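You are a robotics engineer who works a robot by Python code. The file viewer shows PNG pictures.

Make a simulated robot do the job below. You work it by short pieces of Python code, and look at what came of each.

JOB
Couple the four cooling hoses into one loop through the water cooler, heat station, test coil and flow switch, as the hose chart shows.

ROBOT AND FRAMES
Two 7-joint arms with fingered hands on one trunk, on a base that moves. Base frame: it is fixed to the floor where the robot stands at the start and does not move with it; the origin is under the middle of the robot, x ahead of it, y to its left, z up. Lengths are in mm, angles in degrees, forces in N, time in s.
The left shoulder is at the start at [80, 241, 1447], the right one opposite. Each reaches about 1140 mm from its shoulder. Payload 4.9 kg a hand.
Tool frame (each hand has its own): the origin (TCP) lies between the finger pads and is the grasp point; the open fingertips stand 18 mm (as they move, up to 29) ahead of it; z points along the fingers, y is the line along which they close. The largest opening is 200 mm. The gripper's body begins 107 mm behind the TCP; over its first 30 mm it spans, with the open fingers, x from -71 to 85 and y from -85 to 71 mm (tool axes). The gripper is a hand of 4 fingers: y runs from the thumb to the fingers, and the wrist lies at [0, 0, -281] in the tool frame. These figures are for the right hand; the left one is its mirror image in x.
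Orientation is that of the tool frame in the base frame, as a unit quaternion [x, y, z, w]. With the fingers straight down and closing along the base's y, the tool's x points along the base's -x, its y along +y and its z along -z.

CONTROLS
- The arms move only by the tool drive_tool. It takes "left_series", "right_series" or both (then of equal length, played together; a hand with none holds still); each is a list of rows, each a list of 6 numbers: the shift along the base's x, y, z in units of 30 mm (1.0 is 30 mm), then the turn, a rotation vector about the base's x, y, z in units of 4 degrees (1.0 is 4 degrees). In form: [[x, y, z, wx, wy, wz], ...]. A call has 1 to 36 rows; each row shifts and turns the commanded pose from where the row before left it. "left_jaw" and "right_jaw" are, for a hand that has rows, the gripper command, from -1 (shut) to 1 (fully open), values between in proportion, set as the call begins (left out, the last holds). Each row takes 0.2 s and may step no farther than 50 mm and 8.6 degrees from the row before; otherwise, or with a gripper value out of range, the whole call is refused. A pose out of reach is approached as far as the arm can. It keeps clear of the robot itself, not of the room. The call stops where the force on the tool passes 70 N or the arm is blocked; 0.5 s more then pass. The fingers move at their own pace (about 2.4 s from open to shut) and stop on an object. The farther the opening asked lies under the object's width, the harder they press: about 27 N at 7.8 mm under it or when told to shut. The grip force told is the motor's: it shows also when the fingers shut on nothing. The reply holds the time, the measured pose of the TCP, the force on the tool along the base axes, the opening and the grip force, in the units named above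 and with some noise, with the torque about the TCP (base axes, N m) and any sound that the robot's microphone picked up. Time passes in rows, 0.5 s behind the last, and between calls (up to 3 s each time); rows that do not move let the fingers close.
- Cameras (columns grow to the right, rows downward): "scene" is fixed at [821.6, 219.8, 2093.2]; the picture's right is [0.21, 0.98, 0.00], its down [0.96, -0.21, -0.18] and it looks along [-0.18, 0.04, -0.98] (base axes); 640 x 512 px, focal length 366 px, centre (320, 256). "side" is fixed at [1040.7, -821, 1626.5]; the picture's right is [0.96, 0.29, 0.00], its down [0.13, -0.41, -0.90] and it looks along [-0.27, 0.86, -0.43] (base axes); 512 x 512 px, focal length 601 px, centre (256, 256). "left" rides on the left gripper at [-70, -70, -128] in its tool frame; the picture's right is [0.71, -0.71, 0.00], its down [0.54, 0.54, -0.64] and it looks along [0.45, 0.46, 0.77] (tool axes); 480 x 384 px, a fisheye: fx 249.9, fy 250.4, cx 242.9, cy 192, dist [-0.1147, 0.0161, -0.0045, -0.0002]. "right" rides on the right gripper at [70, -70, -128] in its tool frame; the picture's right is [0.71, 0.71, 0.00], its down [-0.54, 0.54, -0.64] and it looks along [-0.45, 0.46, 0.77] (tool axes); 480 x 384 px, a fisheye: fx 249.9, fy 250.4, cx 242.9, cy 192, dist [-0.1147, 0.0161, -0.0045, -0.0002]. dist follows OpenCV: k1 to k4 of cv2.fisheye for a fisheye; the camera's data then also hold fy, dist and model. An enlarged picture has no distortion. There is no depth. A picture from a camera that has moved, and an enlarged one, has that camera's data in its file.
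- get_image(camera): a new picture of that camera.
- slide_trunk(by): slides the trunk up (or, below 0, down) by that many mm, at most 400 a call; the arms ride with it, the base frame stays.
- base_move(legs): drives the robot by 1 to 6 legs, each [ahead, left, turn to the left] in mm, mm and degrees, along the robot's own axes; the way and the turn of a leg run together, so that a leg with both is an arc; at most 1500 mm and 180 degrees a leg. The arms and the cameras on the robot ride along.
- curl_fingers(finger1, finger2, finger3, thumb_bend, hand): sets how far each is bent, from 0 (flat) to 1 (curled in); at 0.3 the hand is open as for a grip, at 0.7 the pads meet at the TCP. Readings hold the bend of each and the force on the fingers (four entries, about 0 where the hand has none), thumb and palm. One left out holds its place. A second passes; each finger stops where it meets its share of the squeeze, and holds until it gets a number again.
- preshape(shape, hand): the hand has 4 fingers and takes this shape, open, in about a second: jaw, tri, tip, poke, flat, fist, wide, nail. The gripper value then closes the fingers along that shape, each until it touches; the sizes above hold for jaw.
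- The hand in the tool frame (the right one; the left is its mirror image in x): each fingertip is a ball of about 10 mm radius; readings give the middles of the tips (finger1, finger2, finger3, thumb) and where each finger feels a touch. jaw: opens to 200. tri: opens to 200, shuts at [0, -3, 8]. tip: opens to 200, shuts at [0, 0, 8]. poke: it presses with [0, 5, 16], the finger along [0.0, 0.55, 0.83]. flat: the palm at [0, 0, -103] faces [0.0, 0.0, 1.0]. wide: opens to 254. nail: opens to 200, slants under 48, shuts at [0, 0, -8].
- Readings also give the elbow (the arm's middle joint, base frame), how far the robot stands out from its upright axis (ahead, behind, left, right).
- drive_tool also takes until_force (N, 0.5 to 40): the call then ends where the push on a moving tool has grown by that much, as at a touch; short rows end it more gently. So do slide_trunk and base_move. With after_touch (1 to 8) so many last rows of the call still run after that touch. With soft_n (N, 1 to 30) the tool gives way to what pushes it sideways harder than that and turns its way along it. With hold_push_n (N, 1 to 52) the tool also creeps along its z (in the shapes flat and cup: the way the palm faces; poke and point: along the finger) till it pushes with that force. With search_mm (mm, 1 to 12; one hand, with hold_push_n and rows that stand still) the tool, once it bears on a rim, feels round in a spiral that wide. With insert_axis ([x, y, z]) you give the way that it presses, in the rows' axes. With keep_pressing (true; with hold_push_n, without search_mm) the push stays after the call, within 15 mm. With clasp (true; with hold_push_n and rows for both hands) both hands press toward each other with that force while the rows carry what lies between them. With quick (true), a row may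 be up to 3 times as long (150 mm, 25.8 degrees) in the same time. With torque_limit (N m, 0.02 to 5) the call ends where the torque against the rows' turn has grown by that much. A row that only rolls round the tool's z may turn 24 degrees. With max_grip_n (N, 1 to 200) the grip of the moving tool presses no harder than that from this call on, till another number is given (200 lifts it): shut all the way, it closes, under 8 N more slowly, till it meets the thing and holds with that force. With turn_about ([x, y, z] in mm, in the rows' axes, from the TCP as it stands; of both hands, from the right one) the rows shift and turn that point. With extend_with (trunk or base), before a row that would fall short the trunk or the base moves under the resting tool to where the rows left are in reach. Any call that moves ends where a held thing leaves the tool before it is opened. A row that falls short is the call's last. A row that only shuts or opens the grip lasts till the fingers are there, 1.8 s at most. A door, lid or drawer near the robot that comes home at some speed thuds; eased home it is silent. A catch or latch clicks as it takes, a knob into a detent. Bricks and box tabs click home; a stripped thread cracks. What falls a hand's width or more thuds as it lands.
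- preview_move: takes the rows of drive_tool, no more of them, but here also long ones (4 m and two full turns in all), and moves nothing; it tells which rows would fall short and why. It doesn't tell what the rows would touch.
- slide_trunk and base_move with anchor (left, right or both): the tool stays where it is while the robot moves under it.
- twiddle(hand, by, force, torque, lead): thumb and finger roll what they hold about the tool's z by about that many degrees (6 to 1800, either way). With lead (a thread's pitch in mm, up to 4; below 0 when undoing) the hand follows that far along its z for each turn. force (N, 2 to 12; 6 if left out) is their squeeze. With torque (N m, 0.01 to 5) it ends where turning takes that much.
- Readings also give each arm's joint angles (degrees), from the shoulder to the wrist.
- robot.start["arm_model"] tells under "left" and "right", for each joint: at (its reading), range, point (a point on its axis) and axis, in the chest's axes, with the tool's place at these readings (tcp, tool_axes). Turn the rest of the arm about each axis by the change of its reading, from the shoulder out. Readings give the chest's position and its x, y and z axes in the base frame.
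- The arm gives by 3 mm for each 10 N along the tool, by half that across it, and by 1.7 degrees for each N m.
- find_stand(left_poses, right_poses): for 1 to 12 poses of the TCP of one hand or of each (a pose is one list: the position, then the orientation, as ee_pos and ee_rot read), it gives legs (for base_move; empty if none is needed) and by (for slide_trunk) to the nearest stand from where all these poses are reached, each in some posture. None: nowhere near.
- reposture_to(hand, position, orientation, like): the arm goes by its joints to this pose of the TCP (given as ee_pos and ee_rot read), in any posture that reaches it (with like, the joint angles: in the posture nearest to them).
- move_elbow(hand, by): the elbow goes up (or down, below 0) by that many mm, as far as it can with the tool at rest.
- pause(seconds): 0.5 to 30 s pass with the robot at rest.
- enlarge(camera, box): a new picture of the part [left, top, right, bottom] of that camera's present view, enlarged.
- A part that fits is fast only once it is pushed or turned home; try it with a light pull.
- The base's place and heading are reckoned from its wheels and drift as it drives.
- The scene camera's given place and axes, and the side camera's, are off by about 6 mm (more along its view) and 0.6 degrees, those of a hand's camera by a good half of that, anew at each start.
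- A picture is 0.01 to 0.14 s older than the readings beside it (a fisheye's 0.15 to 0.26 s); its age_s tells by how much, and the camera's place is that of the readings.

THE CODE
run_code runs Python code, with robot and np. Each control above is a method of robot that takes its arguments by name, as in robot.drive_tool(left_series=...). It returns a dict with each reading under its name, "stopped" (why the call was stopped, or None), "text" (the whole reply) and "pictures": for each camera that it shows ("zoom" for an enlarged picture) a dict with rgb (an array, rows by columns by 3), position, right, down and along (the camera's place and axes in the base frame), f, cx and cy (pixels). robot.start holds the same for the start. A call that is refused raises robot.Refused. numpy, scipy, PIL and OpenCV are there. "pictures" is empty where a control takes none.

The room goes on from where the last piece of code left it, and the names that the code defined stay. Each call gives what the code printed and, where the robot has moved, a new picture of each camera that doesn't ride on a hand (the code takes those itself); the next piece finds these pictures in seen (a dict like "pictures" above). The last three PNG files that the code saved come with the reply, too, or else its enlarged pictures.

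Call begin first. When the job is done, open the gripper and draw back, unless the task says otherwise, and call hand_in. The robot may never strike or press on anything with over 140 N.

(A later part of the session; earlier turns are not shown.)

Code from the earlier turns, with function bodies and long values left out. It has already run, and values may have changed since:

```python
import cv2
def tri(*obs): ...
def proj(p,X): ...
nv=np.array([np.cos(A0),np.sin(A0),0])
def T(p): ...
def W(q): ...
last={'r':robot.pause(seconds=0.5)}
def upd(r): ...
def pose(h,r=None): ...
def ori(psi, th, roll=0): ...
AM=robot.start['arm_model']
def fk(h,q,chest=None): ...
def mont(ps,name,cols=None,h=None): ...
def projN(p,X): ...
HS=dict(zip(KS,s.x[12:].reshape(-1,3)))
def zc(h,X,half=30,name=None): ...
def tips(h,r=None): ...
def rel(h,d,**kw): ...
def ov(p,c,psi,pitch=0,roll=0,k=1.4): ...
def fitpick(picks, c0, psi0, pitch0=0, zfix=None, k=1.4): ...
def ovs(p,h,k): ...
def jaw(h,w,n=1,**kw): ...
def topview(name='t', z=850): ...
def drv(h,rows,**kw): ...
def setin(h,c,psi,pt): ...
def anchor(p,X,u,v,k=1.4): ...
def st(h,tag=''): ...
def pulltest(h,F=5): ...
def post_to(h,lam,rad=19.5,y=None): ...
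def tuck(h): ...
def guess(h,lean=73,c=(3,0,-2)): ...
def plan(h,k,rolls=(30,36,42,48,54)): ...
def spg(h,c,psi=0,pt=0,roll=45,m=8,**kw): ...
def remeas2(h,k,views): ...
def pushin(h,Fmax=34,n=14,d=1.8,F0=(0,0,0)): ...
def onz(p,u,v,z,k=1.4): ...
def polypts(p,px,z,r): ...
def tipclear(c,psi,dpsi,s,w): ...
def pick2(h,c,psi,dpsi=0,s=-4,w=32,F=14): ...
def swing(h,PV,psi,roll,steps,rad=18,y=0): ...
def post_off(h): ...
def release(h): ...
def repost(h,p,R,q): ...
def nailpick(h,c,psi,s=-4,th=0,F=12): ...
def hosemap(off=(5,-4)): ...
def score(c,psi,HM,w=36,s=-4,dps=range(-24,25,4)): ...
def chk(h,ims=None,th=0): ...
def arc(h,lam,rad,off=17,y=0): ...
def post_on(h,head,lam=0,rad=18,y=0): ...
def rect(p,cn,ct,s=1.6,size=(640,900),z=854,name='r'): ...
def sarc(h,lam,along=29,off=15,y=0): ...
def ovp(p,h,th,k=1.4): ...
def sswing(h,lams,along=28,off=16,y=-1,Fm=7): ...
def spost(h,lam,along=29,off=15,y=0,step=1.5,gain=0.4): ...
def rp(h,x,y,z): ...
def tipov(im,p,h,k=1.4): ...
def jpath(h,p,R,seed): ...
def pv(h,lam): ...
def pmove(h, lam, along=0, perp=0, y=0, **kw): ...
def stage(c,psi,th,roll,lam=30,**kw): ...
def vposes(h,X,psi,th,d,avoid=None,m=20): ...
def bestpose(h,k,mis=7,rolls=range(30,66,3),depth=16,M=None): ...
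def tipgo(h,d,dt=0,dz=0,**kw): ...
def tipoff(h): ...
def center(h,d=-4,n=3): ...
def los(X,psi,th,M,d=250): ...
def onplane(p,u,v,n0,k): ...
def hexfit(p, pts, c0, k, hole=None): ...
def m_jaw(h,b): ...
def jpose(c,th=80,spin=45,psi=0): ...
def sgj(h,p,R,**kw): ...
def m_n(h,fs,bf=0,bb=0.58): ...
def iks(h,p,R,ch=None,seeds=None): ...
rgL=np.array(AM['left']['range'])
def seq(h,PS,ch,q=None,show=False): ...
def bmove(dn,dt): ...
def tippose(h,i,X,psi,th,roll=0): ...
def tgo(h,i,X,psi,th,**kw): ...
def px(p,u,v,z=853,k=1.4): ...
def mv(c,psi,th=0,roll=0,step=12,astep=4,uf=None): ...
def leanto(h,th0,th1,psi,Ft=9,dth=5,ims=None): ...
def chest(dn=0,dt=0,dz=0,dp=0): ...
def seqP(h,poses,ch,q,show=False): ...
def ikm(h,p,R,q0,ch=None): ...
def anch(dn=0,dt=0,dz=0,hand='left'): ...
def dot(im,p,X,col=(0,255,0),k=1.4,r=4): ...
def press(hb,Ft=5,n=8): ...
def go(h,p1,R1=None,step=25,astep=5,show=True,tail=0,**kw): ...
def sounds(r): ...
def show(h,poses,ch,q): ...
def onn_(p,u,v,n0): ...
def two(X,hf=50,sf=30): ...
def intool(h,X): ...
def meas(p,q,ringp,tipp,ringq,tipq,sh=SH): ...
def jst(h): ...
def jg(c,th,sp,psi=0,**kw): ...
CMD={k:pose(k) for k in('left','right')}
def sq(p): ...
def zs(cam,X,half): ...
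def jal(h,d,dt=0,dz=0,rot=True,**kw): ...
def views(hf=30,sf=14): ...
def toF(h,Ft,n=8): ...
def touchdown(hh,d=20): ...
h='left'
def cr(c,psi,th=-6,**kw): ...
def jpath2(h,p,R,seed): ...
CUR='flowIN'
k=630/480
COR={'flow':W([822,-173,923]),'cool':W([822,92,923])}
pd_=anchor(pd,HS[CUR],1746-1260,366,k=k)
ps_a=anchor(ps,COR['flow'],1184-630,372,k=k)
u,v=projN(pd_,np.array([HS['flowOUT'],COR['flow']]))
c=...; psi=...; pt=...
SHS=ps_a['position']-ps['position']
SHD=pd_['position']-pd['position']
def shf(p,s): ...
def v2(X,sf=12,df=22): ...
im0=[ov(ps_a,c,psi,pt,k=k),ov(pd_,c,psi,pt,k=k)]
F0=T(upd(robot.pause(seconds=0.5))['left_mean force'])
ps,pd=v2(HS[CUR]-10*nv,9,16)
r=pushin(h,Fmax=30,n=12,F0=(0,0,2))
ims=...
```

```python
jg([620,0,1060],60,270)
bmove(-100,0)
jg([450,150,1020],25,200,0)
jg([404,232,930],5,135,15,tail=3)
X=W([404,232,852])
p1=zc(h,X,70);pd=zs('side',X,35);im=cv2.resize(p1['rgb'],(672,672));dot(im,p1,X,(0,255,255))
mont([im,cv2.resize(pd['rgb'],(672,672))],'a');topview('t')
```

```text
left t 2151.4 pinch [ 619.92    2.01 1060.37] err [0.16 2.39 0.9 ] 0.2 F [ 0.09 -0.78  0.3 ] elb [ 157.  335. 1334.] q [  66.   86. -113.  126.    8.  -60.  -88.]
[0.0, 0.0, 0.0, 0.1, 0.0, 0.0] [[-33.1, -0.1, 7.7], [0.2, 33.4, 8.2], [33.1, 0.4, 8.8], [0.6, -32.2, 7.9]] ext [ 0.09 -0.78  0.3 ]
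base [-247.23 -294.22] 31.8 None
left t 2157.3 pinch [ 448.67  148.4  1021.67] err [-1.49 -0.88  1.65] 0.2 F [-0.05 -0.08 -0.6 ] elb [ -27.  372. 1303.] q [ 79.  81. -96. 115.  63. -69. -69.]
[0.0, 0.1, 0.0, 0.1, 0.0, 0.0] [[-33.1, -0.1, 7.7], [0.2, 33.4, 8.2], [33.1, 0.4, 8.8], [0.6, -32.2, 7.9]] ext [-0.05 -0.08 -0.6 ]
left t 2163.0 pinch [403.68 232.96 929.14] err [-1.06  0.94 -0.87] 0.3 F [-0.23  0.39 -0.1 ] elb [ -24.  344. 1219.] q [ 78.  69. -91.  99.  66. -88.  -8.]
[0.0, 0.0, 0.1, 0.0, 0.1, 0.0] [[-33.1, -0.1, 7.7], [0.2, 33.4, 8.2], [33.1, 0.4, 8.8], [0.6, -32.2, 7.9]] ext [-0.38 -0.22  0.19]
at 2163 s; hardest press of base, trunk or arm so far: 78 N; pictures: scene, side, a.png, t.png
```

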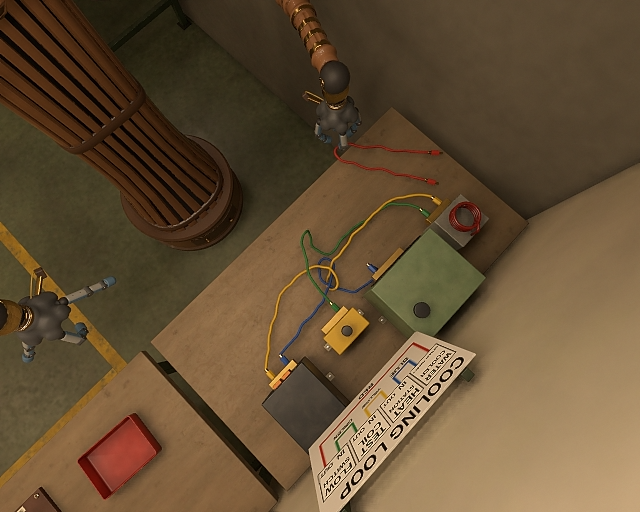

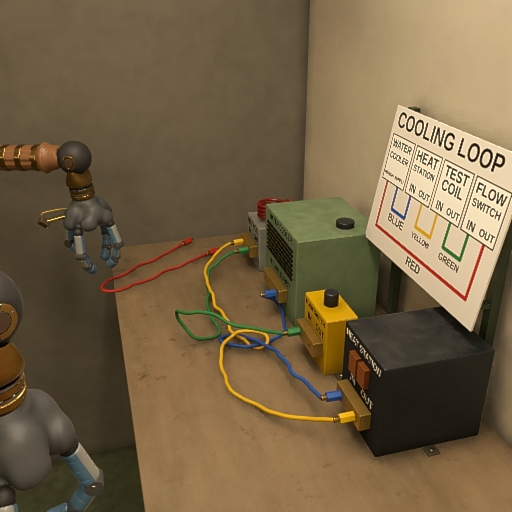

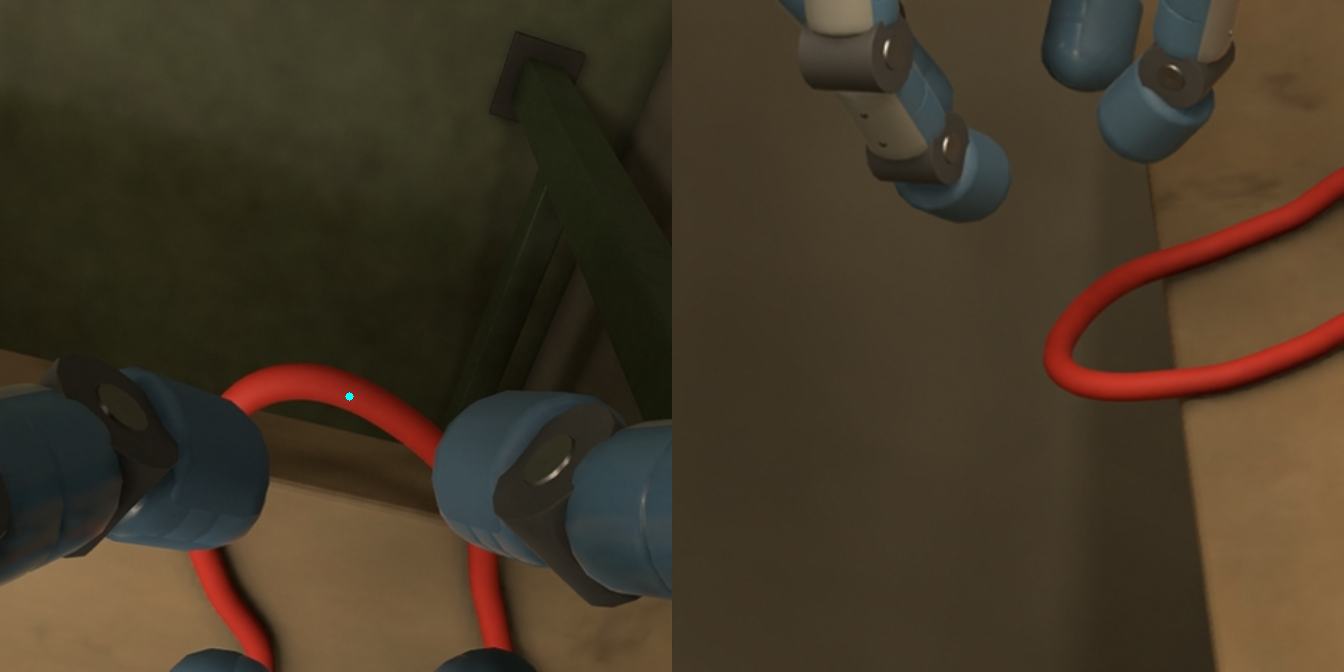

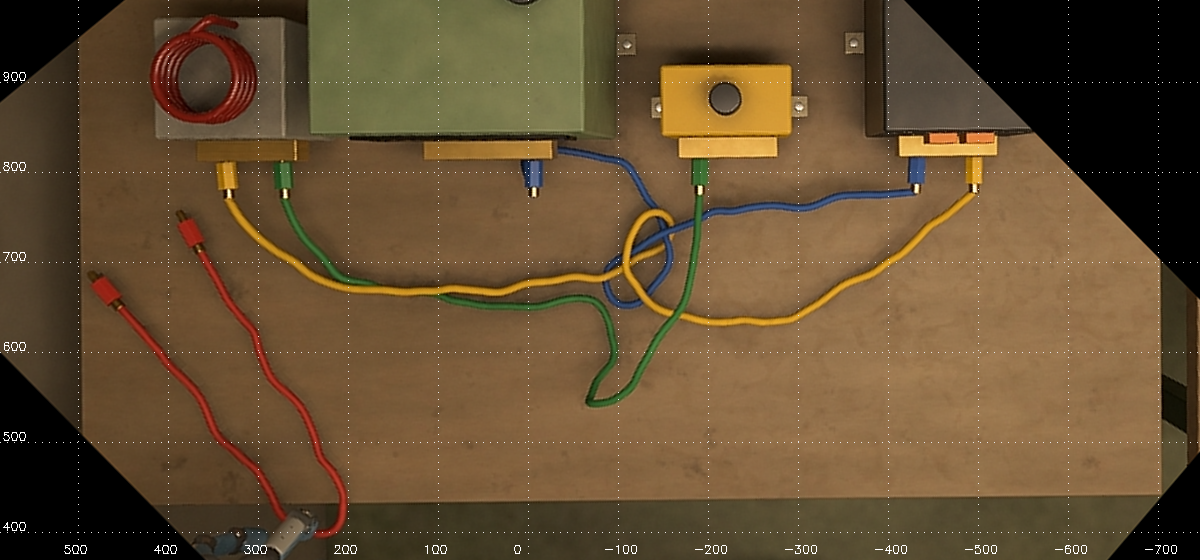

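```python
APX=px(p1,318,383,852);print(APX,px(p1,240,403,852),px(p1,420,445,852),px(p1,330,490,848))
qR=last['r']['right_joint angles']
for ch in ((0,0,0),(50,40,0),(50,40,-80),(80,60,0)):
  for psi,th in ((20,65),(35,60)):
    for sp in (45,135,-45,-135):
        p,R=jpose(W(APX),th,sp,psi);q,e=ikm('right',p,R,[0,70,-80,50,80,-40,0],chest(*ch))
        mg=np.min(np.minimum(q-rgL[:,0],rgL[:,1]-q))
        if e<1 and mg>15:print(ch,psi,th,sp,q.round(),T(fk('right',q,chest(*ch))[2][3]).round(),'cam',T(R@np.array([70,-70,0])).round())
print(AM['right']['range'])
```

```text
[402.6 224.2 852. ] [412.1 208.  852. ] [411.9 251.7 852. ] [432.6 234.6 848. ]
(0, 0, 0) 20 65 45 [-47.  61. -92.  33.  -1. -56.  60.] [  70. -227. 1159.] cam [-39. -14. -90.]
(0, 0, 0) 20 65 135 [-56.  48. -32.  33. 136.  50. -49.] [  17. -234. 1103.] cam [-34.  93.  -0.]
(0, 0, 0) 20 65 -45 [ -49.   68. -117.   33.   19.  -55.  -21.] [  75. -208. 1193.] cam [ 34. -93.   0.]
(0, 0, 0) 20 65 -135 [-56.  47. -29.  33. 134.  49.  40.] [  13. -233. 1102.] cam [39. 14. 90.]
(0, 0, 0) 35 60 45 [-33.  61. -94.  51.   1. -47.  47.] [ 139. -297. 1158.] cam [-41. -28. -86.]
(0, 0, 0) 35 60 135 [-35.  50. -67.  51. -13. -46. 120.] [ 100. -308. 1101.] cam [-57.  81.  -0.]
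(0, 0, 0) 35 60 -45 [ -35.   70. -113.   51.   12.  -46.  -30.] [ 151. -274. 1207.] cam [ 57. -81.   0.]
(0, 0, 0) 35 60 -135 [-61.  38.   1.  51. 143.  36.  -2.] [ -15. -271. 1050.] cam [41. 28. 86.]
(50, 40, 0) 20 65 45 [-36.  51. -82.  56. -16. -69.  52.] [ 144. -259. 1103.] cam [-39. -14. -90.]
(50, 40, 0) 20 65 135 [-38.  47. -72.  56. -23. -67. 137.] [ 125. -265. 1081.] cam [-34.  93.  -0.]
(50, 40, 0) 20 65 -45 [ -40.   69. -117.   56.   13.  -69.  -17.] [ 179. -210. 1203.] cam [ 34. -93.   0.]
(50, 40, 0) 20 65 -135 [-51.  35. -32.  56. 136.  58.  32.] [  47. -261. 1034.] cam [39. 14. 90.]
(50, 40, 0) 35 60 45 [-24.  54. -91.  68.  -6. -57.  42.] [ 196. -317. 1116.] cam [-41. -28. -86.]
(50, 40, 0) 35 60 135 [-29.  39. -63.  68. -19. -53. 112.] [ 123. -325. 1042.] cam [-57.  81.  -0.]
(50, 40, 0) 35 60 -45 [ -26.   65. -107.   68.    3.  -58.  -34.] [ 225. -292. 1177.] cam [ 57. -81.   0.]
(50, 40, -80) 20 65 45 [-31.  59. -89.  68.  -6. -77.  50.] [ 190. -268. 1067.] cam [-39. -14. -90.]
(50, 40, -80) 20 65 135 [-32.  52. -77.  68. -15. -75. 132.] [ 163. -277. 1028.] cam [-34.  93.  -0.]
(50, 40, -80) 20 65 -45 [ -33.   71. -107.   68.    9.  -76.  -26.] [ 214. -241. 1141.] cam [ 34. -93.   0.]
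(50, 40, -80) 20 65 -135 [-53.  34. -25.  68. 138.  63.  20.] [  41. -263.  950.] cam [39. 14. 90.]
(50, 40, -80) 35 60 45 [-21.  61. -94.  77.   1. -64.  41.] [ 232. -324. 1081.] cam [-41. -28. -86.]
(50, 40, -80) 35 60 135 [-25.  43. -65.  77. -13. -62. 108.] [ 151. -331.  981.] cam [-57.  81.  -0.]
(50, 40, -80) 35 60 -45 [ -22.   68. -103.   77.    7.  -63.  -41.] [ 250. -310. 1126.] cam [ 57. -81.   0.]
(80, 60, 0) 20 65 45 [-32.  51. -87.  64. -15. -74.  53.] [ 185. -261. 1096.] cam [-39. -14. -90.]
(80, 60, 0) 20 65 135 [-39.  36. -56.  64. -35. -67. 127.] [ 111. -274. 1031.] cam [-34.  93.  -0.]
(80, 60, 0) 20 65 -45 [ -36.   68. -115.   64.    9.  -75.  -17.] [ 222. -211. 1194.] cam [ 34. -93.   0.]
(80, 60, 0) 20 65 -135 [-48.  31. -36.  64. 136.  62.  31.] [  67. -268. 1012.] cam [39. 14. 90.]
(80, 60, 0) 35 60 45 [-21.  55. -96.  75.  -6. -62.  45.] [ 236. -315. 1116.] cam [-41. -28. -86.]
(80, 60, 0) 35 60 135 [-26.  34. -63.  75. -22. -57. 110.] [ 135. -329. 1019.] cam [-57.  81.  -0.]
(80, 60, 0) 35 60 -45 [ -22.   60. -103.   75.   -2.  -63.  -38.] [ 253. -302. 1147.] cam [ 57. -81.   0.]
(80, 60, 0) 35 60 -135 [-58.  23.  -8.  75. 147.  47.  -3.] [  20. -294.  983.] cam [41. 28. 86.]
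[[-107.0, 107.0], [-66.0, 124.0], [-147.0, 147.0], [2.0, 147.0], [-164.0, 164.0], [-115.0, 115.0], [-172.0, 172.0]]
at 2163 s; hardest press of base, trunk or arm so far: 78 N; pictures: none, as the robot has not moved
```

```python
import inspect
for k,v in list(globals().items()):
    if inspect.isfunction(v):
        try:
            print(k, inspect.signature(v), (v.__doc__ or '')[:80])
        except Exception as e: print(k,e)
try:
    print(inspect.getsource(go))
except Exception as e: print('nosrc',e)
topview('t')
```

```text
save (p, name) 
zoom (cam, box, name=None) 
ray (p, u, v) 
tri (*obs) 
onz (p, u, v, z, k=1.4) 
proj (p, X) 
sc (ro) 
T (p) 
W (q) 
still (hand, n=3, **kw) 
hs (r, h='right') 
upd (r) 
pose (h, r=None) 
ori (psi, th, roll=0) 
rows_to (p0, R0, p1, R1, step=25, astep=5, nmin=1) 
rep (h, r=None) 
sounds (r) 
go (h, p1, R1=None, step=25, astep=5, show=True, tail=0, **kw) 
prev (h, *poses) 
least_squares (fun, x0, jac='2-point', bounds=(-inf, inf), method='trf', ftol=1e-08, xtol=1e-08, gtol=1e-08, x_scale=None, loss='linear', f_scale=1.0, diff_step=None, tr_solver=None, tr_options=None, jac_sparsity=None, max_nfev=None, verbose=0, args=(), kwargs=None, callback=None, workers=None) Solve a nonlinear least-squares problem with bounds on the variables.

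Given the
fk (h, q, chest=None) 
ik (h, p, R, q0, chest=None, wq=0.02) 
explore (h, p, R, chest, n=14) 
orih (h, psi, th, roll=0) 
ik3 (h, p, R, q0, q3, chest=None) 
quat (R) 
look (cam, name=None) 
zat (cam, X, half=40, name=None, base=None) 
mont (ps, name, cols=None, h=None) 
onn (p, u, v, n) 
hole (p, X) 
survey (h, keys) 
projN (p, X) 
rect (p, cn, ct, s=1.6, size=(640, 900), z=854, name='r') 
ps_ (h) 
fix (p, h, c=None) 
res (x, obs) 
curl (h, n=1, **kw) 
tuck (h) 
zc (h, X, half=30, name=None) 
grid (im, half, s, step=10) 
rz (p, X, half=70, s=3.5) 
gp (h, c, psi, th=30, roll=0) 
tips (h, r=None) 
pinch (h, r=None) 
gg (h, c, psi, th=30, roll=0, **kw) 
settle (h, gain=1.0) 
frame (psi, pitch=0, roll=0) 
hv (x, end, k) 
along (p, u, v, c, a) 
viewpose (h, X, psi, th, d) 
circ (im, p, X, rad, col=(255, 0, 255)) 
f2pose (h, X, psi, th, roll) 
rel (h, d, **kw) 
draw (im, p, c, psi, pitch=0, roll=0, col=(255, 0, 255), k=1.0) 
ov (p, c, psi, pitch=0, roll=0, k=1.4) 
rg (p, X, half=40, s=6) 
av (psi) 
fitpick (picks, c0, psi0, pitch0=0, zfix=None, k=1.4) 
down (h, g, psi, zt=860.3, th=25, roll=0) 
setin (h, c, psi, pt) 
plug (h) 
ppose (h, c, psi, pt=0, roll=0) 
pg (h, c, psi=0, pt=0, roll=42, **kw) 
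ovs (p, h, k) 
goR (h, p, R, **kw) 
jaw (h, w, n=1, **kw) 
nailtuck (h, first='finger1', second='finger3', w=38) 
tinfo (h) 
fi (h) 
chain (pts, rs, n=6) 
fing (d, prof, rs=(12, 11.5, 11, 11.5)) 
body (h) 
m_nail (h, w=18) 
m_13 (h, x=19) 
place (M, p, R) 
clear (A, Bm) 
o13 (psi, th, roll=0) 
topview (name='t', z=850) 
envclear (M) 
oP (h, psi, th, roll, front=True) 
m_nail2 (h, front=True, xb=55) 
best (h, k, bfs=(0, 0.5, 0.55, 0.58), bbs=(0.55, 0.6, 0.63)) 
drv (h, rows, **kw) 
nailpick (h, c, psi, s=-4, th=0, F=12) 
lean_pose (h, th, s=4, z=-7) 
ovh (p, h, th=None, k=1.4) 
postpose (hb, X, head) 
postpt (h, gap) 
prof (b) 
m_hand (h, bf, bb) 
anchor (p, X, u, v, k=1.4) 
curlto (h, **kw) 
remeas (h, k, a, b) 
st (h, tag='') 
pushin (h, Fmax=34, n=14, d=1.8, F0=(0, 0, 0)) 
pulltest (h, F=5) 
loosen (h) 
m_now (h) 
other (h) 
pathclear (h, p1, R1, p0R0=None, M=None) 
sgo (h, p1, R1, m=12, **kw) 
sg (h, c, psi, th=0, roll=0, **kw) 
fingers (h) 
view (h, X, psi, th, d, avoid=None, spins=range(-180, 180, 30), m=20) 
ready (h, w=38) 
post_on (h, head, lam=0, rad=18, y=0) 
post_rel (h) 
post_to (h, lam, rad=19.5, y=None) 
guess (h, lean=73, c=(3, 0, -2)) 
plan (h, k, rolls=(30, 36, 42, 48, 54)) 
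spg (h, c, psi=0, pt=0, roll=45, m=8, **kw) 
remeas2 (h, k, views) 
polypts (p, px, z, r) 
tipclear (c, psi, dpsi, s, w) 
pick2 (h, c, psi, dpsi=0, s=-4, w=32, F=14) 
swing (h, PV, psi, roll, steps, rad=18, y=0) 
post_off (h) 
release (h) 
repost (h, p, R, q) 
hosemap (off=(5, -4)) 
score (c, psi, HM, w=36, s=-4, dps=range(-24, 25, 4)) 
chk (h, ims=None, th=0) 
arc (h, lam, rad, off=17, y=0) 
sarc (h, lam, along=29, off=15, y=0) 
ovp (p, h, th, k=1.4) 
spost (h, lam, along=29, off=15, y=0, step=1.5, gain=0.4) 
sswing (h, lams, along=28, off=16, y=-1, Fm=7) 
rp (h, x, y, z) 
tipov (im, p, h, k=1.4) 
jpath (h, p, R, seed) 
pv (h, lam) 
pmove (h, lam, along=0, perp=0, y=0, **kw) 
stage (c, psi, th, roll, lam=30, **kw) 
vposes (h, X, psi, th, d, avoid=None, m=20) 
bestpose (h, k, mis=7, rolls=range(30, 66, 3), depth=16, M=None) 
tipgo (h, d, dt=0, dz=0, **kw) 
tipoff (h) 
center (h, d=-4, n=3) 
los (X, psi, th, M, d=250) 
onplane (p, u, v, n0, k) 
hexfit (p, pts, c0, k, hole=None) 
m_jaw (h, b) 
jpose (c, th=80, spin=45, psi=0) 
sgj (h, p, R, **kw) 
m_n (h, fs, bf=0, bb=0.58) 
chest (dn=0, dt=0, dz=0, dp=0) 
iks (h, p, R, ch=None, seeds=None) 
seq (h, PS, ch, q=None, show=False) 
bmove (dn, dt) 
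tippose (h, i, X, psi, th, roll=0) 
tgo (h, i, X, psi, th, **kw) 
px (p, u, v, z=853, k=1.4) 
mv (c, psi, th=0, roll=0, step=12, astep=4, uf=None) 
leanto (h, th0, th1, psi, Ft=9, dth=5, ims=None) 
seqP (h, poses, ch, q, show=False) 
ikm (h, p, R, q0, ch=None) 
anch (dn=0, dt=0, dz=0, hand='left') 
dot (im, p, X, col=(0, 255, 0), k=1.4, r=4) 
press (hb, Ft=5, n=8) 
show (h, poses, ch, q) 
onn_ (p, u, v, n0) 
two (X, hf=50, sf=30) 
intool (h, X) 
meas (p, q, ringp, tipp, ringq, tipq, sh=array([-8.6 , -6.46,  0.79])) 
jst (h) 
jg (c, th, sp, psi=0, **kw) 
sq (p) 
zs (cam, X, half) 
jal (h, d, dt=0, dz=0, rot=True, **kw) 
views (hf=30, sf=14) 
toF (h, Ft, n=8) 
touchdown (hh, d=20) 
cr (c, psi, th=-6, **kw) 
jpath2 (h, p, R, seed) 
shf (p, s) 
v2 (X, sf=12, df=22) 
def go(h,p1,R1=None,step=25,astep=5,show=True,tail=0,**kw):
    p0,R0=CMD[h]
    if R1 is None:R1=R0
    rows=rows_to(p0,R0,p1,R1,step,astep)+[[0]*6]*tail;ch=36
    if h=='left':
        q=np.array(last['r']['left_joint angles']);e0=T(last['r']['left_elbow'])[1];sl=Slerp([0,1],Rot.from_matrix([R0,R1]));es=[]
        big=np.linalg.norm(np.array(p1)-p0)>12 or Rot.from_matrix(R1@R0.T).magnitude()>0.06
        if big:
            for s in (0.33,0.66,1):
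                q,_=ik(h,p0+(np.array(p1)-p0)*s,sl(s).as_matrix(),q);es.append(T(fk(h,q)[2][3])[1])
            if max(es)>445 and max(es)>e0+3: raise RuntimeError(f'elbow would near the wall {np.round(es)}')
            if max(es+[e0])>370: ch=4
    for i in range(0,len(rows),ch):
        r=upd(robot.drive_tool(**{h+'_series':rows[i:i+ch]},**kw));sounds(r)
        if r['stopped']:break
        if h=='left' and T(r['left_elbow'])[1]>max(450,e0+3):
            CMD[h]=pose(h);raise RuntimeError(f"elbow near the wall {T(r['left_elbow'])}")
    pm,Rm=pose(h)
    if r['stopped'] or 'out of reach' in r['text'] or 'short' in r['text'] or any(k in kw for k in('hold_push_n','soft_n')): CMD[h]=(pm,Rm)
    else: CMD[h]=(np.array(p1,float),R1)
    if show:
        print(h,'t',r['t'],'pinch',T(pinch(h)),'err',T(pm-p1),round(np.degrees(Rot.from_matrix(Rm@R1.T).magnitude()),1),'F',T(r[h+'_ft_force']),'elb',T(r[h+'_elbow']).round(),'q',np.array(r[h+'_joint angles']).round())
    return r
at 2163 s; hardest press of base, trunk or arm so far: 78 N; pictures: t.png
```

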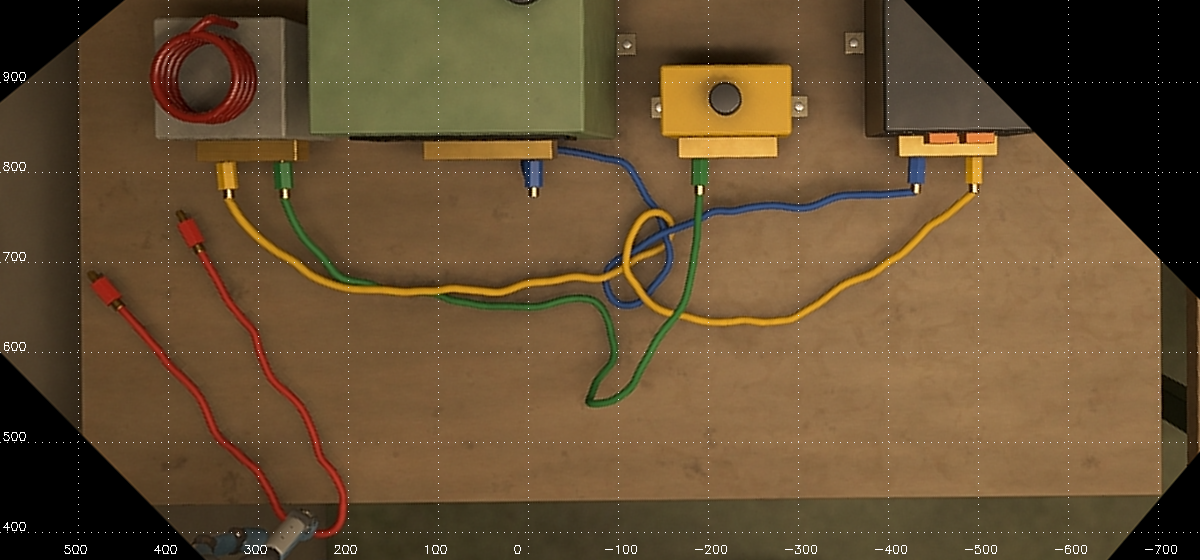

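```python
ql=np.array(last['r']['left_joint angles']);qr=np.array(last['r']['right_joint angles'])
print(APX)
for c in ([300,330,1150],[200,330,1150],[150,330,1100],[200,350,1300],[100,330,1000]):
    print(c);show('left',[jpose(W([380,260,1000]),5,135,15),jpose(W(c),5,135,15)],chest(),ql)
print('right')
for sp in (-45,45):
  for ch in (chest(),chest(100,30)):
    print(sp)
    P=[jpose(W([350,-500,1080]),20,sp*0.5,15),jpose(W([380,-250,1050]),45,sp,30),jpose(W([370,0,1000]),60,sp,30),jpose(W([350,190,890]),60,sp,30),jpose(W([416,232,845]),60,sp,30),jpose(W([480,200,1100]),65,sp,30),jpose(W([540,150,1330]),75,sp,30),jpose(W([540,-100,1350]),80,sp,50),jpose(W([540,-300,1350]),80,sp,60)]
    show('right',P,ch,qr)
print(AM['right']['range'],AM['left']['range'])
```

```text
[402.6 224.2 852. ]
[300, 330, 1150]
[ 379.  260. 1008.] [ 81.  73. -87. 102.  72. -92.  -9.] 0.0 [ -43.  362. 1255.]
[ 299.  330. 1158.] [  91.   82.  -76.  107.   84. -101.  -15.] 0.0 [-119.  391. 1329.]
[200, 330, 1150]
[ 379.  260. 1008.] [ 81.  73. -87. 102.  72. -92.  -9.] 0.0 [ -43.  362. 1255.]
[ 199.  330. 1158.] [ 103.   80.  -75.  119.   86. -103.  -15.] 0.0 [-215.  388. 1315.]
[150, 330, 1100]
[ 379.  260. 1008.] [ 81.  73. -87. 102.  72. -92.  -9.] 0.0 [ -43.  362. 1255.]
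[ 149.  330. 1108.] [ 107.   64.  -71.  124.   75. -115.  -20.] 5.0 [-234.  351. 1196.]
[200, 350, 1300]
[ 379.  260. 1008.] [ 81.  73. -87. 102.  72. -92.  -9.] 0.0 [ -43.  362. 1255.]
[ 199.  350. 1308.] [ 100.   90.  -62.  110.   98. -112.  -17.] 0.0 [-190.  395. 1398.]
[100, 330, 1000]
[ 379.  260. 1008.] [ 81.  73. -87. 102.  72. -92.  -9.] 0.0 [ -43.  362. 1255.]
[  99.  330. 1008.] [ 107.  116. -123.  128.   90.  -45.  -15.] 0.0 [-240.  352. 1556.]
right
-45
[ 347. -501. 1088.] [ 59.  93. -96. 132.  71. -73. -52.] 0.0 [  86. -902. 1400.]
[ 375. -253. 1056.] [  35.   84. -106.  131.   31.  -68.  -56.] 0.0 [ 212. -761. 1321.]
[ 364.   -3. 1004.] [   2.   71. -106.  108.    6.  -76.  -43.] 0.0 [ 249. -521. 1222.]
[344. 187. 894.] [ -27.   65. -101.   69.    4.  -65.  -37.] 0.0 [ 170. -322. 1180.]
[410. 229. 849.] [-40.  64. -99.  40.   7. -47. -37.] 0.0 [ 114. -255. 1174.]
[ 474.  196. 1103.] [-22.  79. -96.  69.  16. -60. -49.] 0.0 [ 223. -338. 1293.]
[ 533.  146. 1332.] [-13.  92. -90.  78.  20. -61. -55.] 0.0 [ 257. -402. 1396.]
[ 535. -106. 1351.] [ 28.  93. -90. 108.  22. -30. -61.] 0.0 [ 239. -715. 1404.]
[ 536. -307. 1351.] [ 51. 103. -98. 109.  22.   5. -58.] 0.0 [ 130. -854. 1473.]
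-45
[ 347. -501. 1088.] [ 69.  95. -97. 147.  68. -73. -47.] 0.0 [ 115. -912. 1412.]
[ 375. -253. 1056.] [  38.   83. -110.  145.   24.  -78.  -49.] 0.0 [ 296. -753. 1308.]
[ 364.   -3. 1004.] [   2.   69. -111.  121.    2.  -89.  -39.] 0.0 [ 343. -489. 1205.]
[344. 187. 894.] [ -26.   62. -104.   84.    1.  -78.  -34.] 0.0 [ 268. -306. 1163.]
[410. 229. 849.] [ -32.   62. -102.   64.    2.  -64.  -33.] 0.0 [ 242. -269. 1159.]
[ 474.  196. 1103.] [-19.  77. -96.  88.  12. -75. -45.] 0.0 [ 332. -334. 1277.]
[ 533.  146. 1332.] [-10.  90. -87.  96.  17. -76. -52.] 0.0 [ 365. -398. 1384.]
[ 535. -106. 1351.] [ 34.  90. -87. 126.  20. -42. -60.] 0.0 [ 317. -730. 1382.]
[ 536. -307. 1351.] [  61.   78.  -79.  125.   84.  -26. -133.] 0.0 [ 168. -874. 1291.]
45
[ 347. -501. 1088.] [ 59.  88. -93. 132.  70. -78.  -9.] 0.0 [  84. -904. 1360.]
[ 375. -253. 1056.] [ 38.  66. -97. 131.  29. -78.  16.] 0.0 [ 170. -761. 1195.]
[ 364.   -3. 1004.] [  5.  58. -97. 108.  -0. -77.  32.] 0.0 [ 207. -536. 1136.]
[344. 187. 894.] [-26.  57. -90.  69.  -3. -65.  44.] 0.0 [ 151. -337. 1136.]
[410. 229. 849.] [-40.  59. -87.  40.  -1. -47.  47.] 0.0 [ 106. -262. 1153.]
[ 474.  196. 1103.] [-22.  72. -85.  69.   9. -62.  32.] 0.0 [ 212. -343. 1245.]
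[ 533.  146. 1332.] [-14.  84. -78.  78.  14. -64.  26.] 0.0 [ 254. -397. 1339.]
[ 535. -106. 1351.] [ 27.  86. -84. 108.  28. -34.  16.] 0.0 [ 240. -713. 1353.]
[ 536. -307. 1351.] [ 47.  69. -69. 109.  86. -37. -56.] 0.0 [ 140. -822. 1229.]
45
[ 347. -501. 1088.] [ 70.  88. -94. 147.  68. -80.  -5.] 0.0 [ 111. -915. 1357.]
[ 375. -253. 1056.] [  44.   63. -103.  145.   22.  -87.   20.] 0.0 [ 234. -756. 1165.]
[ 364.   -3. 1004.] [   7.   53. -102.  121.   -7.  -89.   34.] 0.0 [ 284. -517. 1104.]
[344. 187. 894.] [-24.  52. -93.  84.  -8. -78.  45.] 0.0 [ 238. -331. 1103.]
[410. 229. 849.] [-31.  54. -90.  64.  -6. -64.  48.] 0.0 [ 222. -287. 1117.]
[ 474.  196. 1103.] [-19.  67. -85.  88.   4. -77.  34.] 0.0 [ 311. -341. 1208.]
[ 533.  146. 1332.] [-11.  79. -76.  96.  10. -79.  26.] 0.0 [ 356. -388. 1305.]
[ 535. -106. 1351.] [ 33.  78. -80. 126.  26. -47.  13.] 0.0 [ 315. -717. 1294.]
[ 536. -307. 1351.] [ 58.  67. -72. 125.  81. -38. -46.] 0.0 [ 175. -843. 1216.]
[[-107.0, 107.0], [-66.0, 124.0], [-147.0, 147.0], [2.0, 147.0], [-164.0, 164.0], [-115.0, 115.0], [-172.0, 172.0]] [[-107.0, 107.0], [-66.0, 124.0], [-147.0, 147.0], [2.0, 147.0], [-164.0, 164.0], [-115.0, 115.0], [-172.0, 172.0]]
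at 2163 s; hardest press of base, trunk or arm so far: 78 N; pictures: none, as the robot has not moved
```

```python
h='left'
jg([380,260,1020],5,135,15,step=25)
jg([230,335,1170],5,135,15,step=25)
upd(robot.preshape(shape='jaw',hand='right'));jaw('right',50,8,max_grip_n=200);CMD['right']=pose('right')
print(last['r']['right_fingertips'])
h='right'
jg([350,-500,1090],20,-22,15,step=30)
jg([380,-250,1070],45,-45,30,step=30)
jg([370,0,1020],60,-45,30,step=30)
bmove(55,15)
print(T(last['r']['left_elbow']),T(last['r']['right_elbow']))
```

```text
left t 2164.4 pinch [ 377.58  257.54 1019.25] err [-3.18 -2.47 -0.77] 0.4 F [ 0.05  0.08 -0.4 ] elb [ -49.  368. 1262.] q [ 82.  74. -85. 104.  73. -94.  -8.]
[0.0, 0.0, 0.1, 0.0, 0.0, 0.0] [[-33.1, -0.1, 7.7], [0.2, 33.4, 8.2], [33.1, 0.4, 8.8], [0.6, -32.2, 7.9]] ext [ 0.05  0.08 -0.4 ]
left t 2167.9 pinch [ 230.52  334.81 1171.55] err [-0.23 -0.21  1.53] 0.3 F [-0.31  0.08 -0.1 ] elb [-188.  395. 1334.] q [ 100.   83.  -74.  115.   88. -103.  -15.]
[0.0, 0.1, 0.0, 0.0, 0.1, 0.0] [[-33.1, -0.1, 7.7], [0.2, 33.4, 8.2], [33.1, 0.4, 8.8], [0.6, -32.2, 7.9]] ext [-0.31  0.08 -0.1 ]
[[34.4, 0.4, 7.4], [-0.1, 34.0, 7.6], [-33.9, 0.4, 8.2], [0.0, -34.0, 8.2]]
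right t 2179.0 pinch [ 349.26 -502.73 1090.08] err [-0.71 -2.7  -0.02] 0.5 F [-1.03  0.07 -0.4 ] elb [  80. -903. 1390.] q [ 60.  92. -93. 133.  72. -76. -53.]
[0.0, 0.1, 0.0, 0.1, 0.0, 0.0] [[34.4, 0.4, 7.4], [-0.1, 34.0, 7.6], [-33.9, 0.4, 8.2], [0.0, -34.0, 8.2]] ext [-1.03  0.07 -0.4 ]
right t 2181.5 pinch [ 378.7  -248.47 1071.31] err [-1.23  1.57  1.24] 0.4 F [ 0.26 -0.52 -1.2 ] elb [ 214. -763. 1339.] q [  35.   87. -103.  133.   35.  -70.  -56.]
[0.0, 0.0, 0.0, 0.0, 0.0, 0.0] [[34.4, 0.4, 7.4], [-0.1, 34.0, 7.6], [-33.9, 0.4, 8.2], [0.0, -34.0, 8.2]] ext [ 0.26 -0.52 -1.2 ]
right t 2183.9 pinch [ 368.63   -2.84 1019.74] err [-1.29 -2.79 -0.3 ] 0.5 F [ 0.12 -0.55  0.1 ] elb [ 254. -525. 1230.] q [   3.   73. -105.  111.    8.  -78.  -44.]
[0.0, 0.0, 0.0, 0.0, 0.1, 0.1] [[34.4, 0.4, 7.4], [-0.1, 34.0, 7.6], [-33.9, 0.4, 8.2], [0.0, -34.0, 8.2]] ext [ 0.12 -0.55  0.1 ]
base [-188.95 -280.31] 31.5 None
[-130.79  408.54 1338.7 ] [ 310.5  -509.51 1230.5 ]
at 2186 s; hardest press of base, trunk or arm so far: 78 N; pictures: scene, side
```

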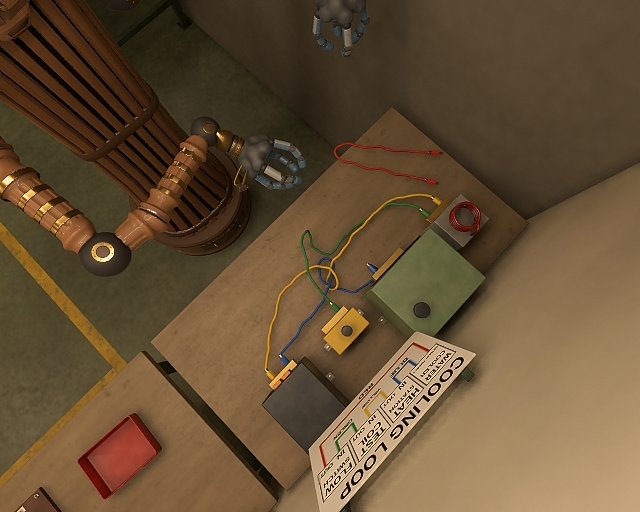

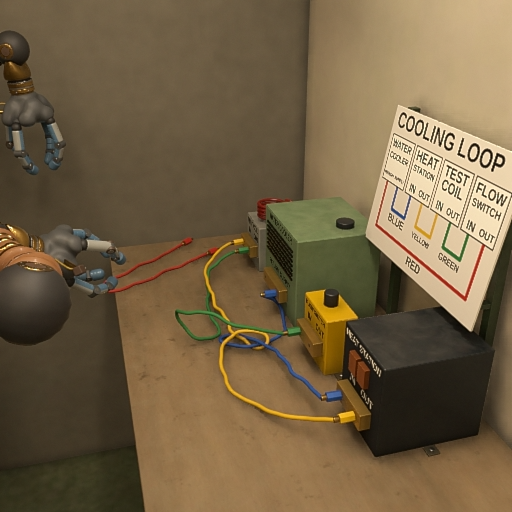

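```python
h='right';PS=24;TH=60
zt=T(ori(PS,TH)[:,2]);print(zt)
jg(np.array(APX)-100*zt+[0,0,20],TH,-45,PS,step=20)
jg(np.array(APX)-55*zt,TH,-45,PS,step=10,tail=3)
p=zc(h,W(APX),80);q=zs('scene',W(APX),25);s_=zs('side',W(APX),40)
def tip4(im,p,h,k=1.4):
    for X_ in tips(h):
        u,v=proj(p,X_);rr=p['f']*10/np.linalg.norm(X_-p['position']);cv2.circle(im,(int(u*k),int(v*k)),int(rr*k),(0,255,255),1)
    return im
def sh3(ps,X=None,k=1.3,name='a'):
    ims=[]
    for p in ps:
        im=tip4(cv2.resize(p['rgb'],None,fx=k,fy=k),p,h,k)
        if X is not None: dot(im,p,X,k=k,r=3)
        ims.append(im)
    mont(ims,name)
sh3([p,q,s_],W(APX))
```

```text
[ 0.79  0.35 -0.5 ]
right t 2188.6 pinch [323.01 186.67 920.51] err [-0.42 -2.3  -1.6 ] 0.5 F [-0.72 -0.01 -0.3 ] elb [ 216. -300. 1169.] q [-29.  63. -99.  81.   3. -84. -34.]
[0.0, 0.1, 0.0, 0.0, 0.0, 0.1] [[34.4, 0.4, 7.4], [-0.1, 34.0, 7.6], [-33.9, 0.4, 8.2], [0.0, -34.0, 8.2]] ext [-0.72 -0.01 -0.3 ]
right t 2191.1 pinch [358.08 204.32 881.11] err [-0.95 -0.51  1.5 ] 0.4 F [ 0.21 -0.97  0.  ] elb [ 200. -291. 1159.] q [-32.  62. -98.  71.   2. -76. -34.]
[0.1, 0.1, 0.0, 0.1, 0.0, 0.0] [[34.4, 0.4, 7.4], [-0.1, 34.0, 7.6], [-33.9, 0.4, 8.2], [0.0, -34.0, 8.2]] ext [ 0.02 -0.17 -0.03]
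at 2191 s; hardest press of base, trunk or arm so far: 78 N; pictures: scene, side, a.png
```

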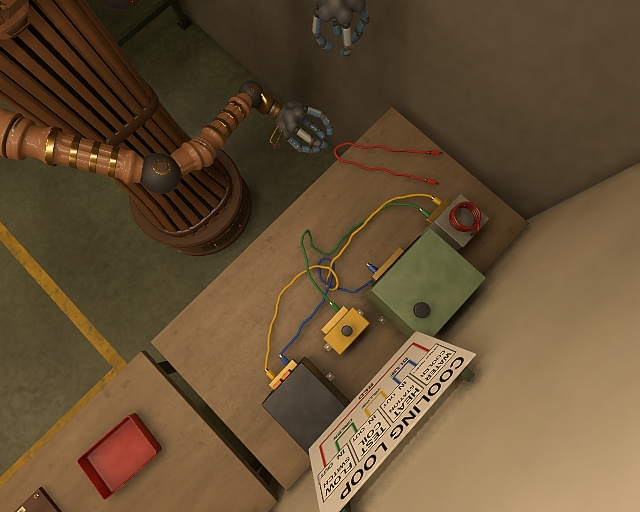

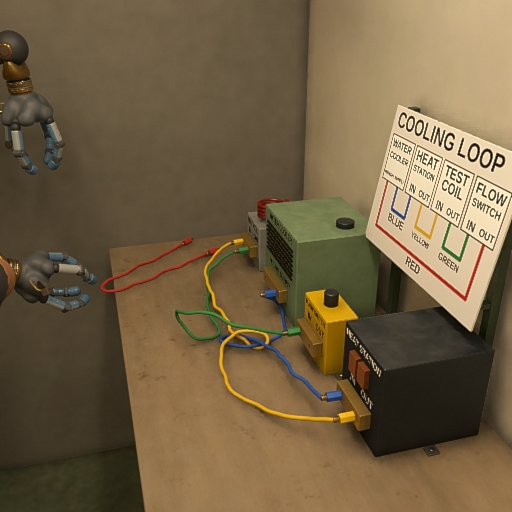

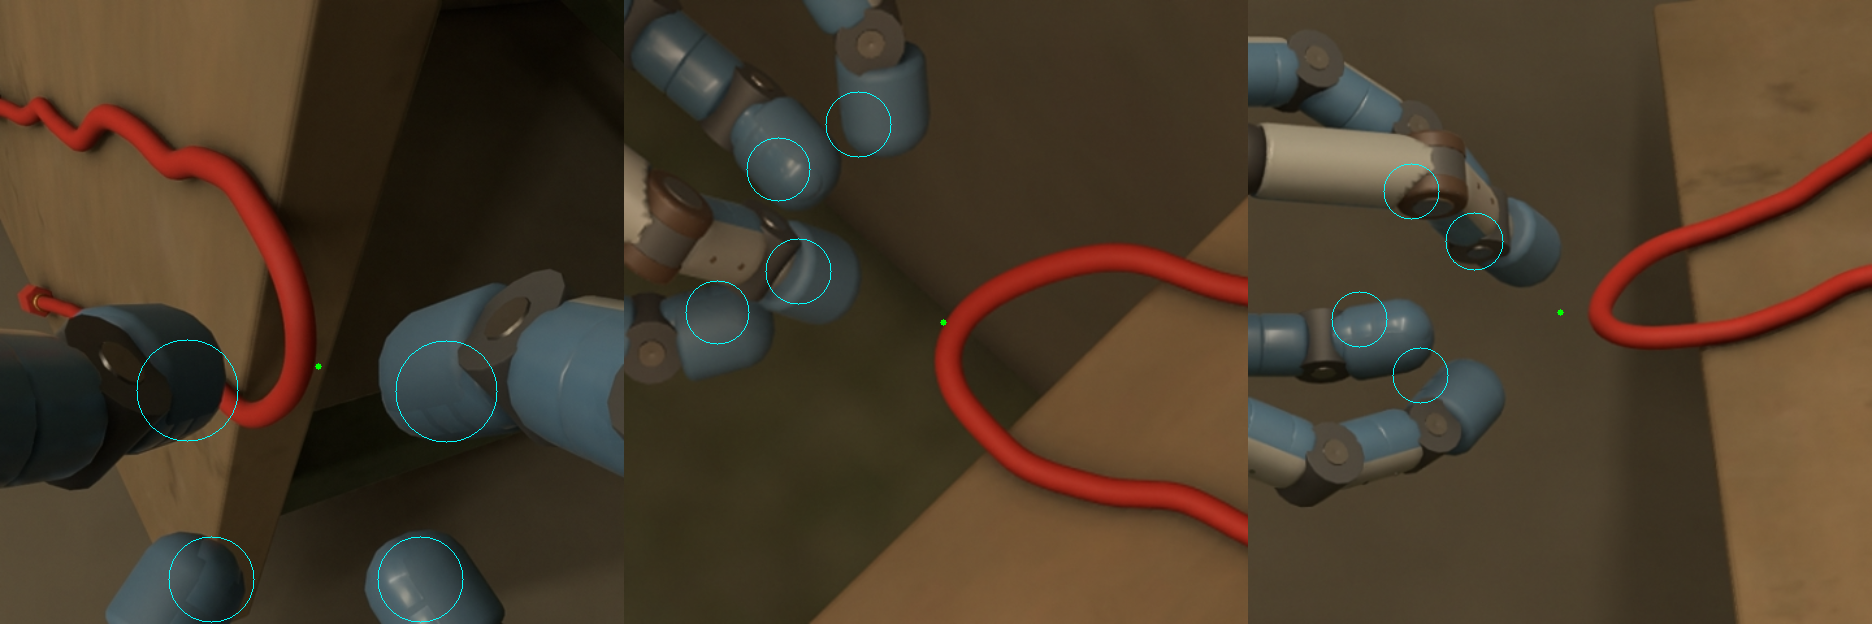

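```python
q2=anchor(q,tips(h).mean(0),*(proj(q,tips(h).mean(0))*1.3+[24,6]),k=1.3)
s2=anchor(s_,tips(h).mean(0),*(proj(s_,tips(h).mean(0))*1.3+[47,11]),k=1.3)
X,rs=tri((q2,(950-624)/1.3,345/1.3),(s2,(1602-1248)/1.3,305/1.3),(p,298/1.3,345/1.3));print(T(X),rs)
AP2=T(X)
jg(AP2-15*zt,TH,-45,PS,step=6,tail=2)
r=jg(AP2+13*zt,TH,-45,PS,step=3,tail=2,until_force=4)
p=zc(h,X,80);q=zs('scene',X,25);s_=zs('side',X,40);sh3([p,q,s_],X)
```

```text
camera shift [-5.98 -3.79  0.72]
  camera shift [-14.62   2.17   5.25]
[403.52 214.44 861.36] [2.22 2.98 1.61]
right t 2192.8 pinch [391.97 208.77 868.3 ] err [ 0.37 -0.37 -0.66] 0.4 F [-0.89  0.1  -0.4 ] elb [ 202. -283. 1162.] q [-32.  62. -99.  65.   3. -71. -34.]
[0.1, 0.0, 0.1, 0.1, 0.1, 0.1] [[34.4, 0.4, 7.4], [-0.1, 34.0, 7.6], [-33.9, 0.4, 8.2], [0.0, -34.0, 8.2]] ext [ 0.27  0.56 -0.01]
right t 2195.4 pinch [414.07 218.4  853.42] err [ 0.32 -0.62 -1.56] 0.5 F [-0.97  0.15 -0.1 ] elb [ 191. -272. 1158.] q [-35.  62. -98.  58.   3. -66. -34.]
[0.0, 0.0, 0.1, 0.0, 0.1, 0.0] [[34.4, 0.4, 7.4], [-0.1, 34.0, 7.6], [-33.9, 0.4, 8.2], [0.0, -34.0, 8.2]] ext [0.08 0.67 0.23]
at 2195 s; hardest press of base, trunk or arm so far: 78 N; pictures: scene, side, a.png
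```

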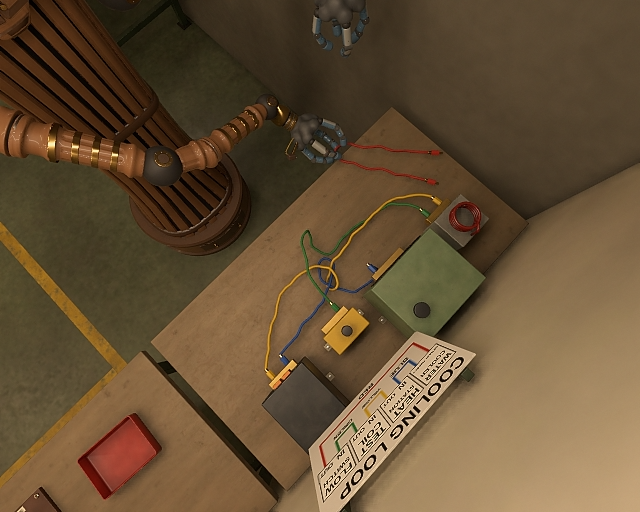

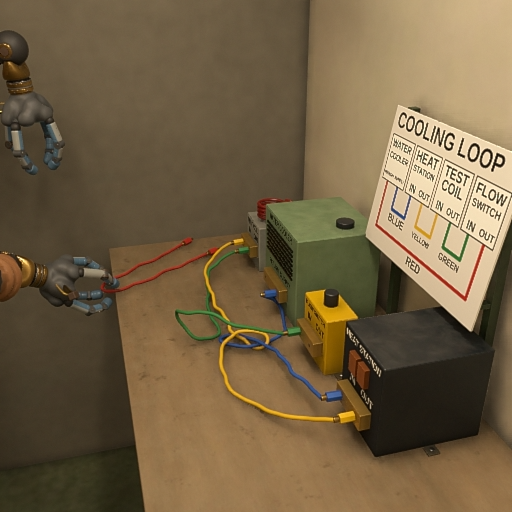

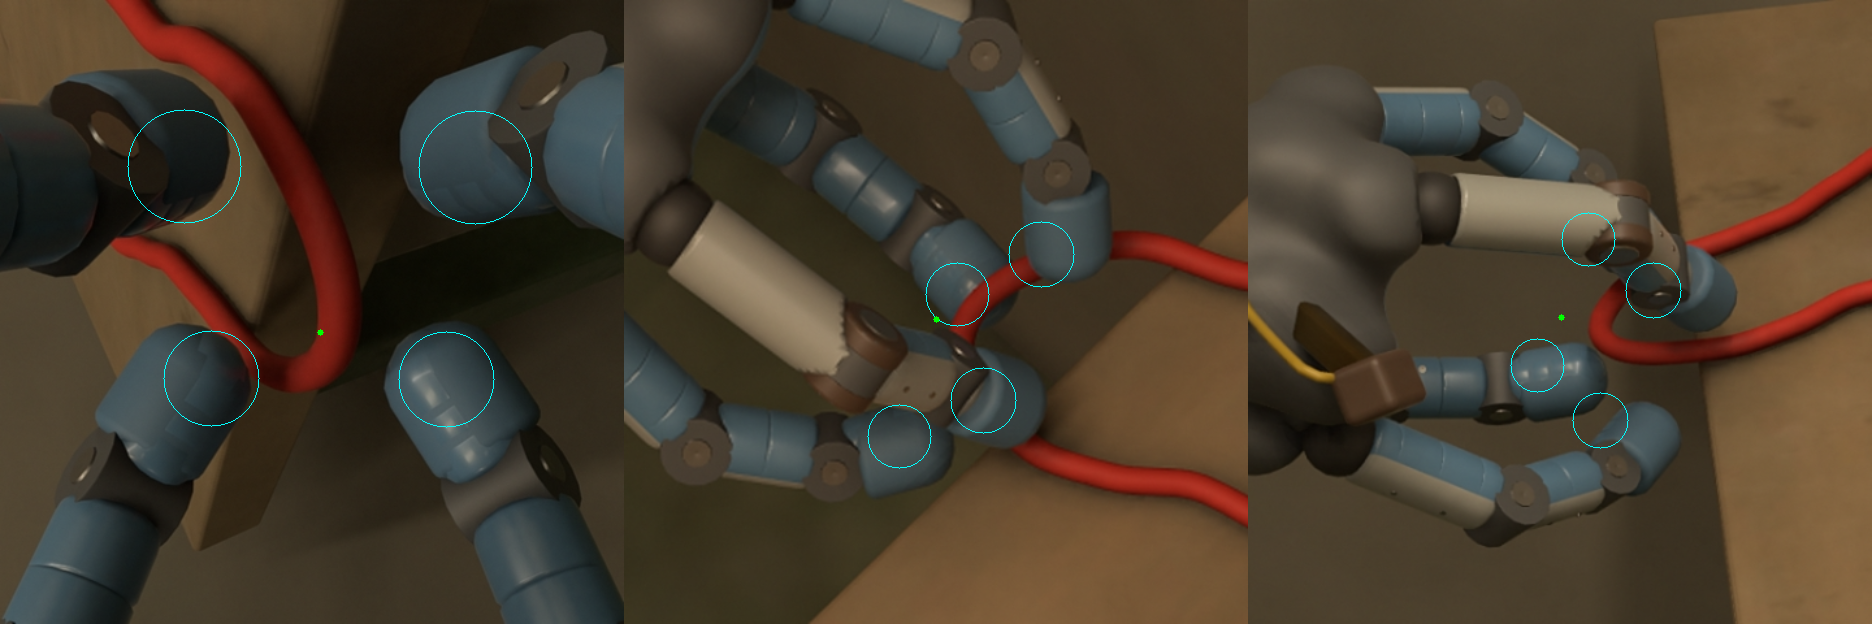

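```python
r=jg(AP2+[19,10,-1],TH,-45,PS,step=3,tail=1,until_force=4)
jaw(h,30,4,max_grip_n=6);jst(h)
r=jg(AP2+[24,13,6],TH,-45,PS,step=3,tail=1,until_force=4)
drv(h,[[0]*6]*8,right_jaw=-1,max_grip_n=6);jst(h);print(last['r']['right_gripper_width'])
X=tips(h).mean(0);p=zc(h,X,80);q=zs('scene',X,25);s_=zs('side',X,40);sh3([p,q,s_])
```

```text
right t 2196.6 pinch [422.1  223.77 859.89] err [-0.36 -0.65 -0.56] 0.3 F [-0.56  0.6   1.  ] elb [ 190. -265. 1165.] q [-35.  62. -97.  56.   4. -65. -34.]
[0.0, 0.0, 0.0, 0.0, 0.0, 0.0] [[34.4, 0.4, 7.4], [-0.1, 34.0, 7.6], [-33.9, 0.4, 8.2], [0.0, -34.0, 8.2]] ext [-0.56  0.6   1.  ]
[0.0, 0.1, 0.1, 0.0, 0.1, 0.1] [[25.3, 0.1, 8.0], [-0.4, 25.1, 7.7], [-24.6, -0.2, 8.4], [-0.9, -24.9, 7.8]] ext [-0.01 -0.05 -0.29]
  >> ["stopped in row 5 (right hand): the force on the tool changed by as much as was asked; the commanded pose now lies on the row's line, as far along as the tool got"]
right t 2199.8 pinch [423.51 226.46 865.29] err [-3.8  -1.44 -2.56] 0.5 F [-2.06  0.86 -0.9 ] elb [ 195. -264. 1163.] q [-35.  63. -97.  56.   4. -65. -35.]
[1.9, 0.0, 0.0, 0.1, 0.1, 0.0] [[23.9, 0.7, 8.8], [-0.4, 25.1, 7.7], [-24.6, -0.2, 8.4], [-0.9, -24.9, 7.8]] ext [-2.06  0.86 -0.9 ]
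[0.1, 0.0, 0.0, 0.0, 0.1, 0.0] [[14.6, 2.0, 9.8], [2.0, 6.9, 8.5], [-8.9, -0.1, 12.0], [-0.2, -11.6, 9.7]] ext [0.02 0.06 0.1 ]
0.0
at 2203 s; hardest press of base, trunk or arm so far: 78 N; pictures: scene, side, a.png
```

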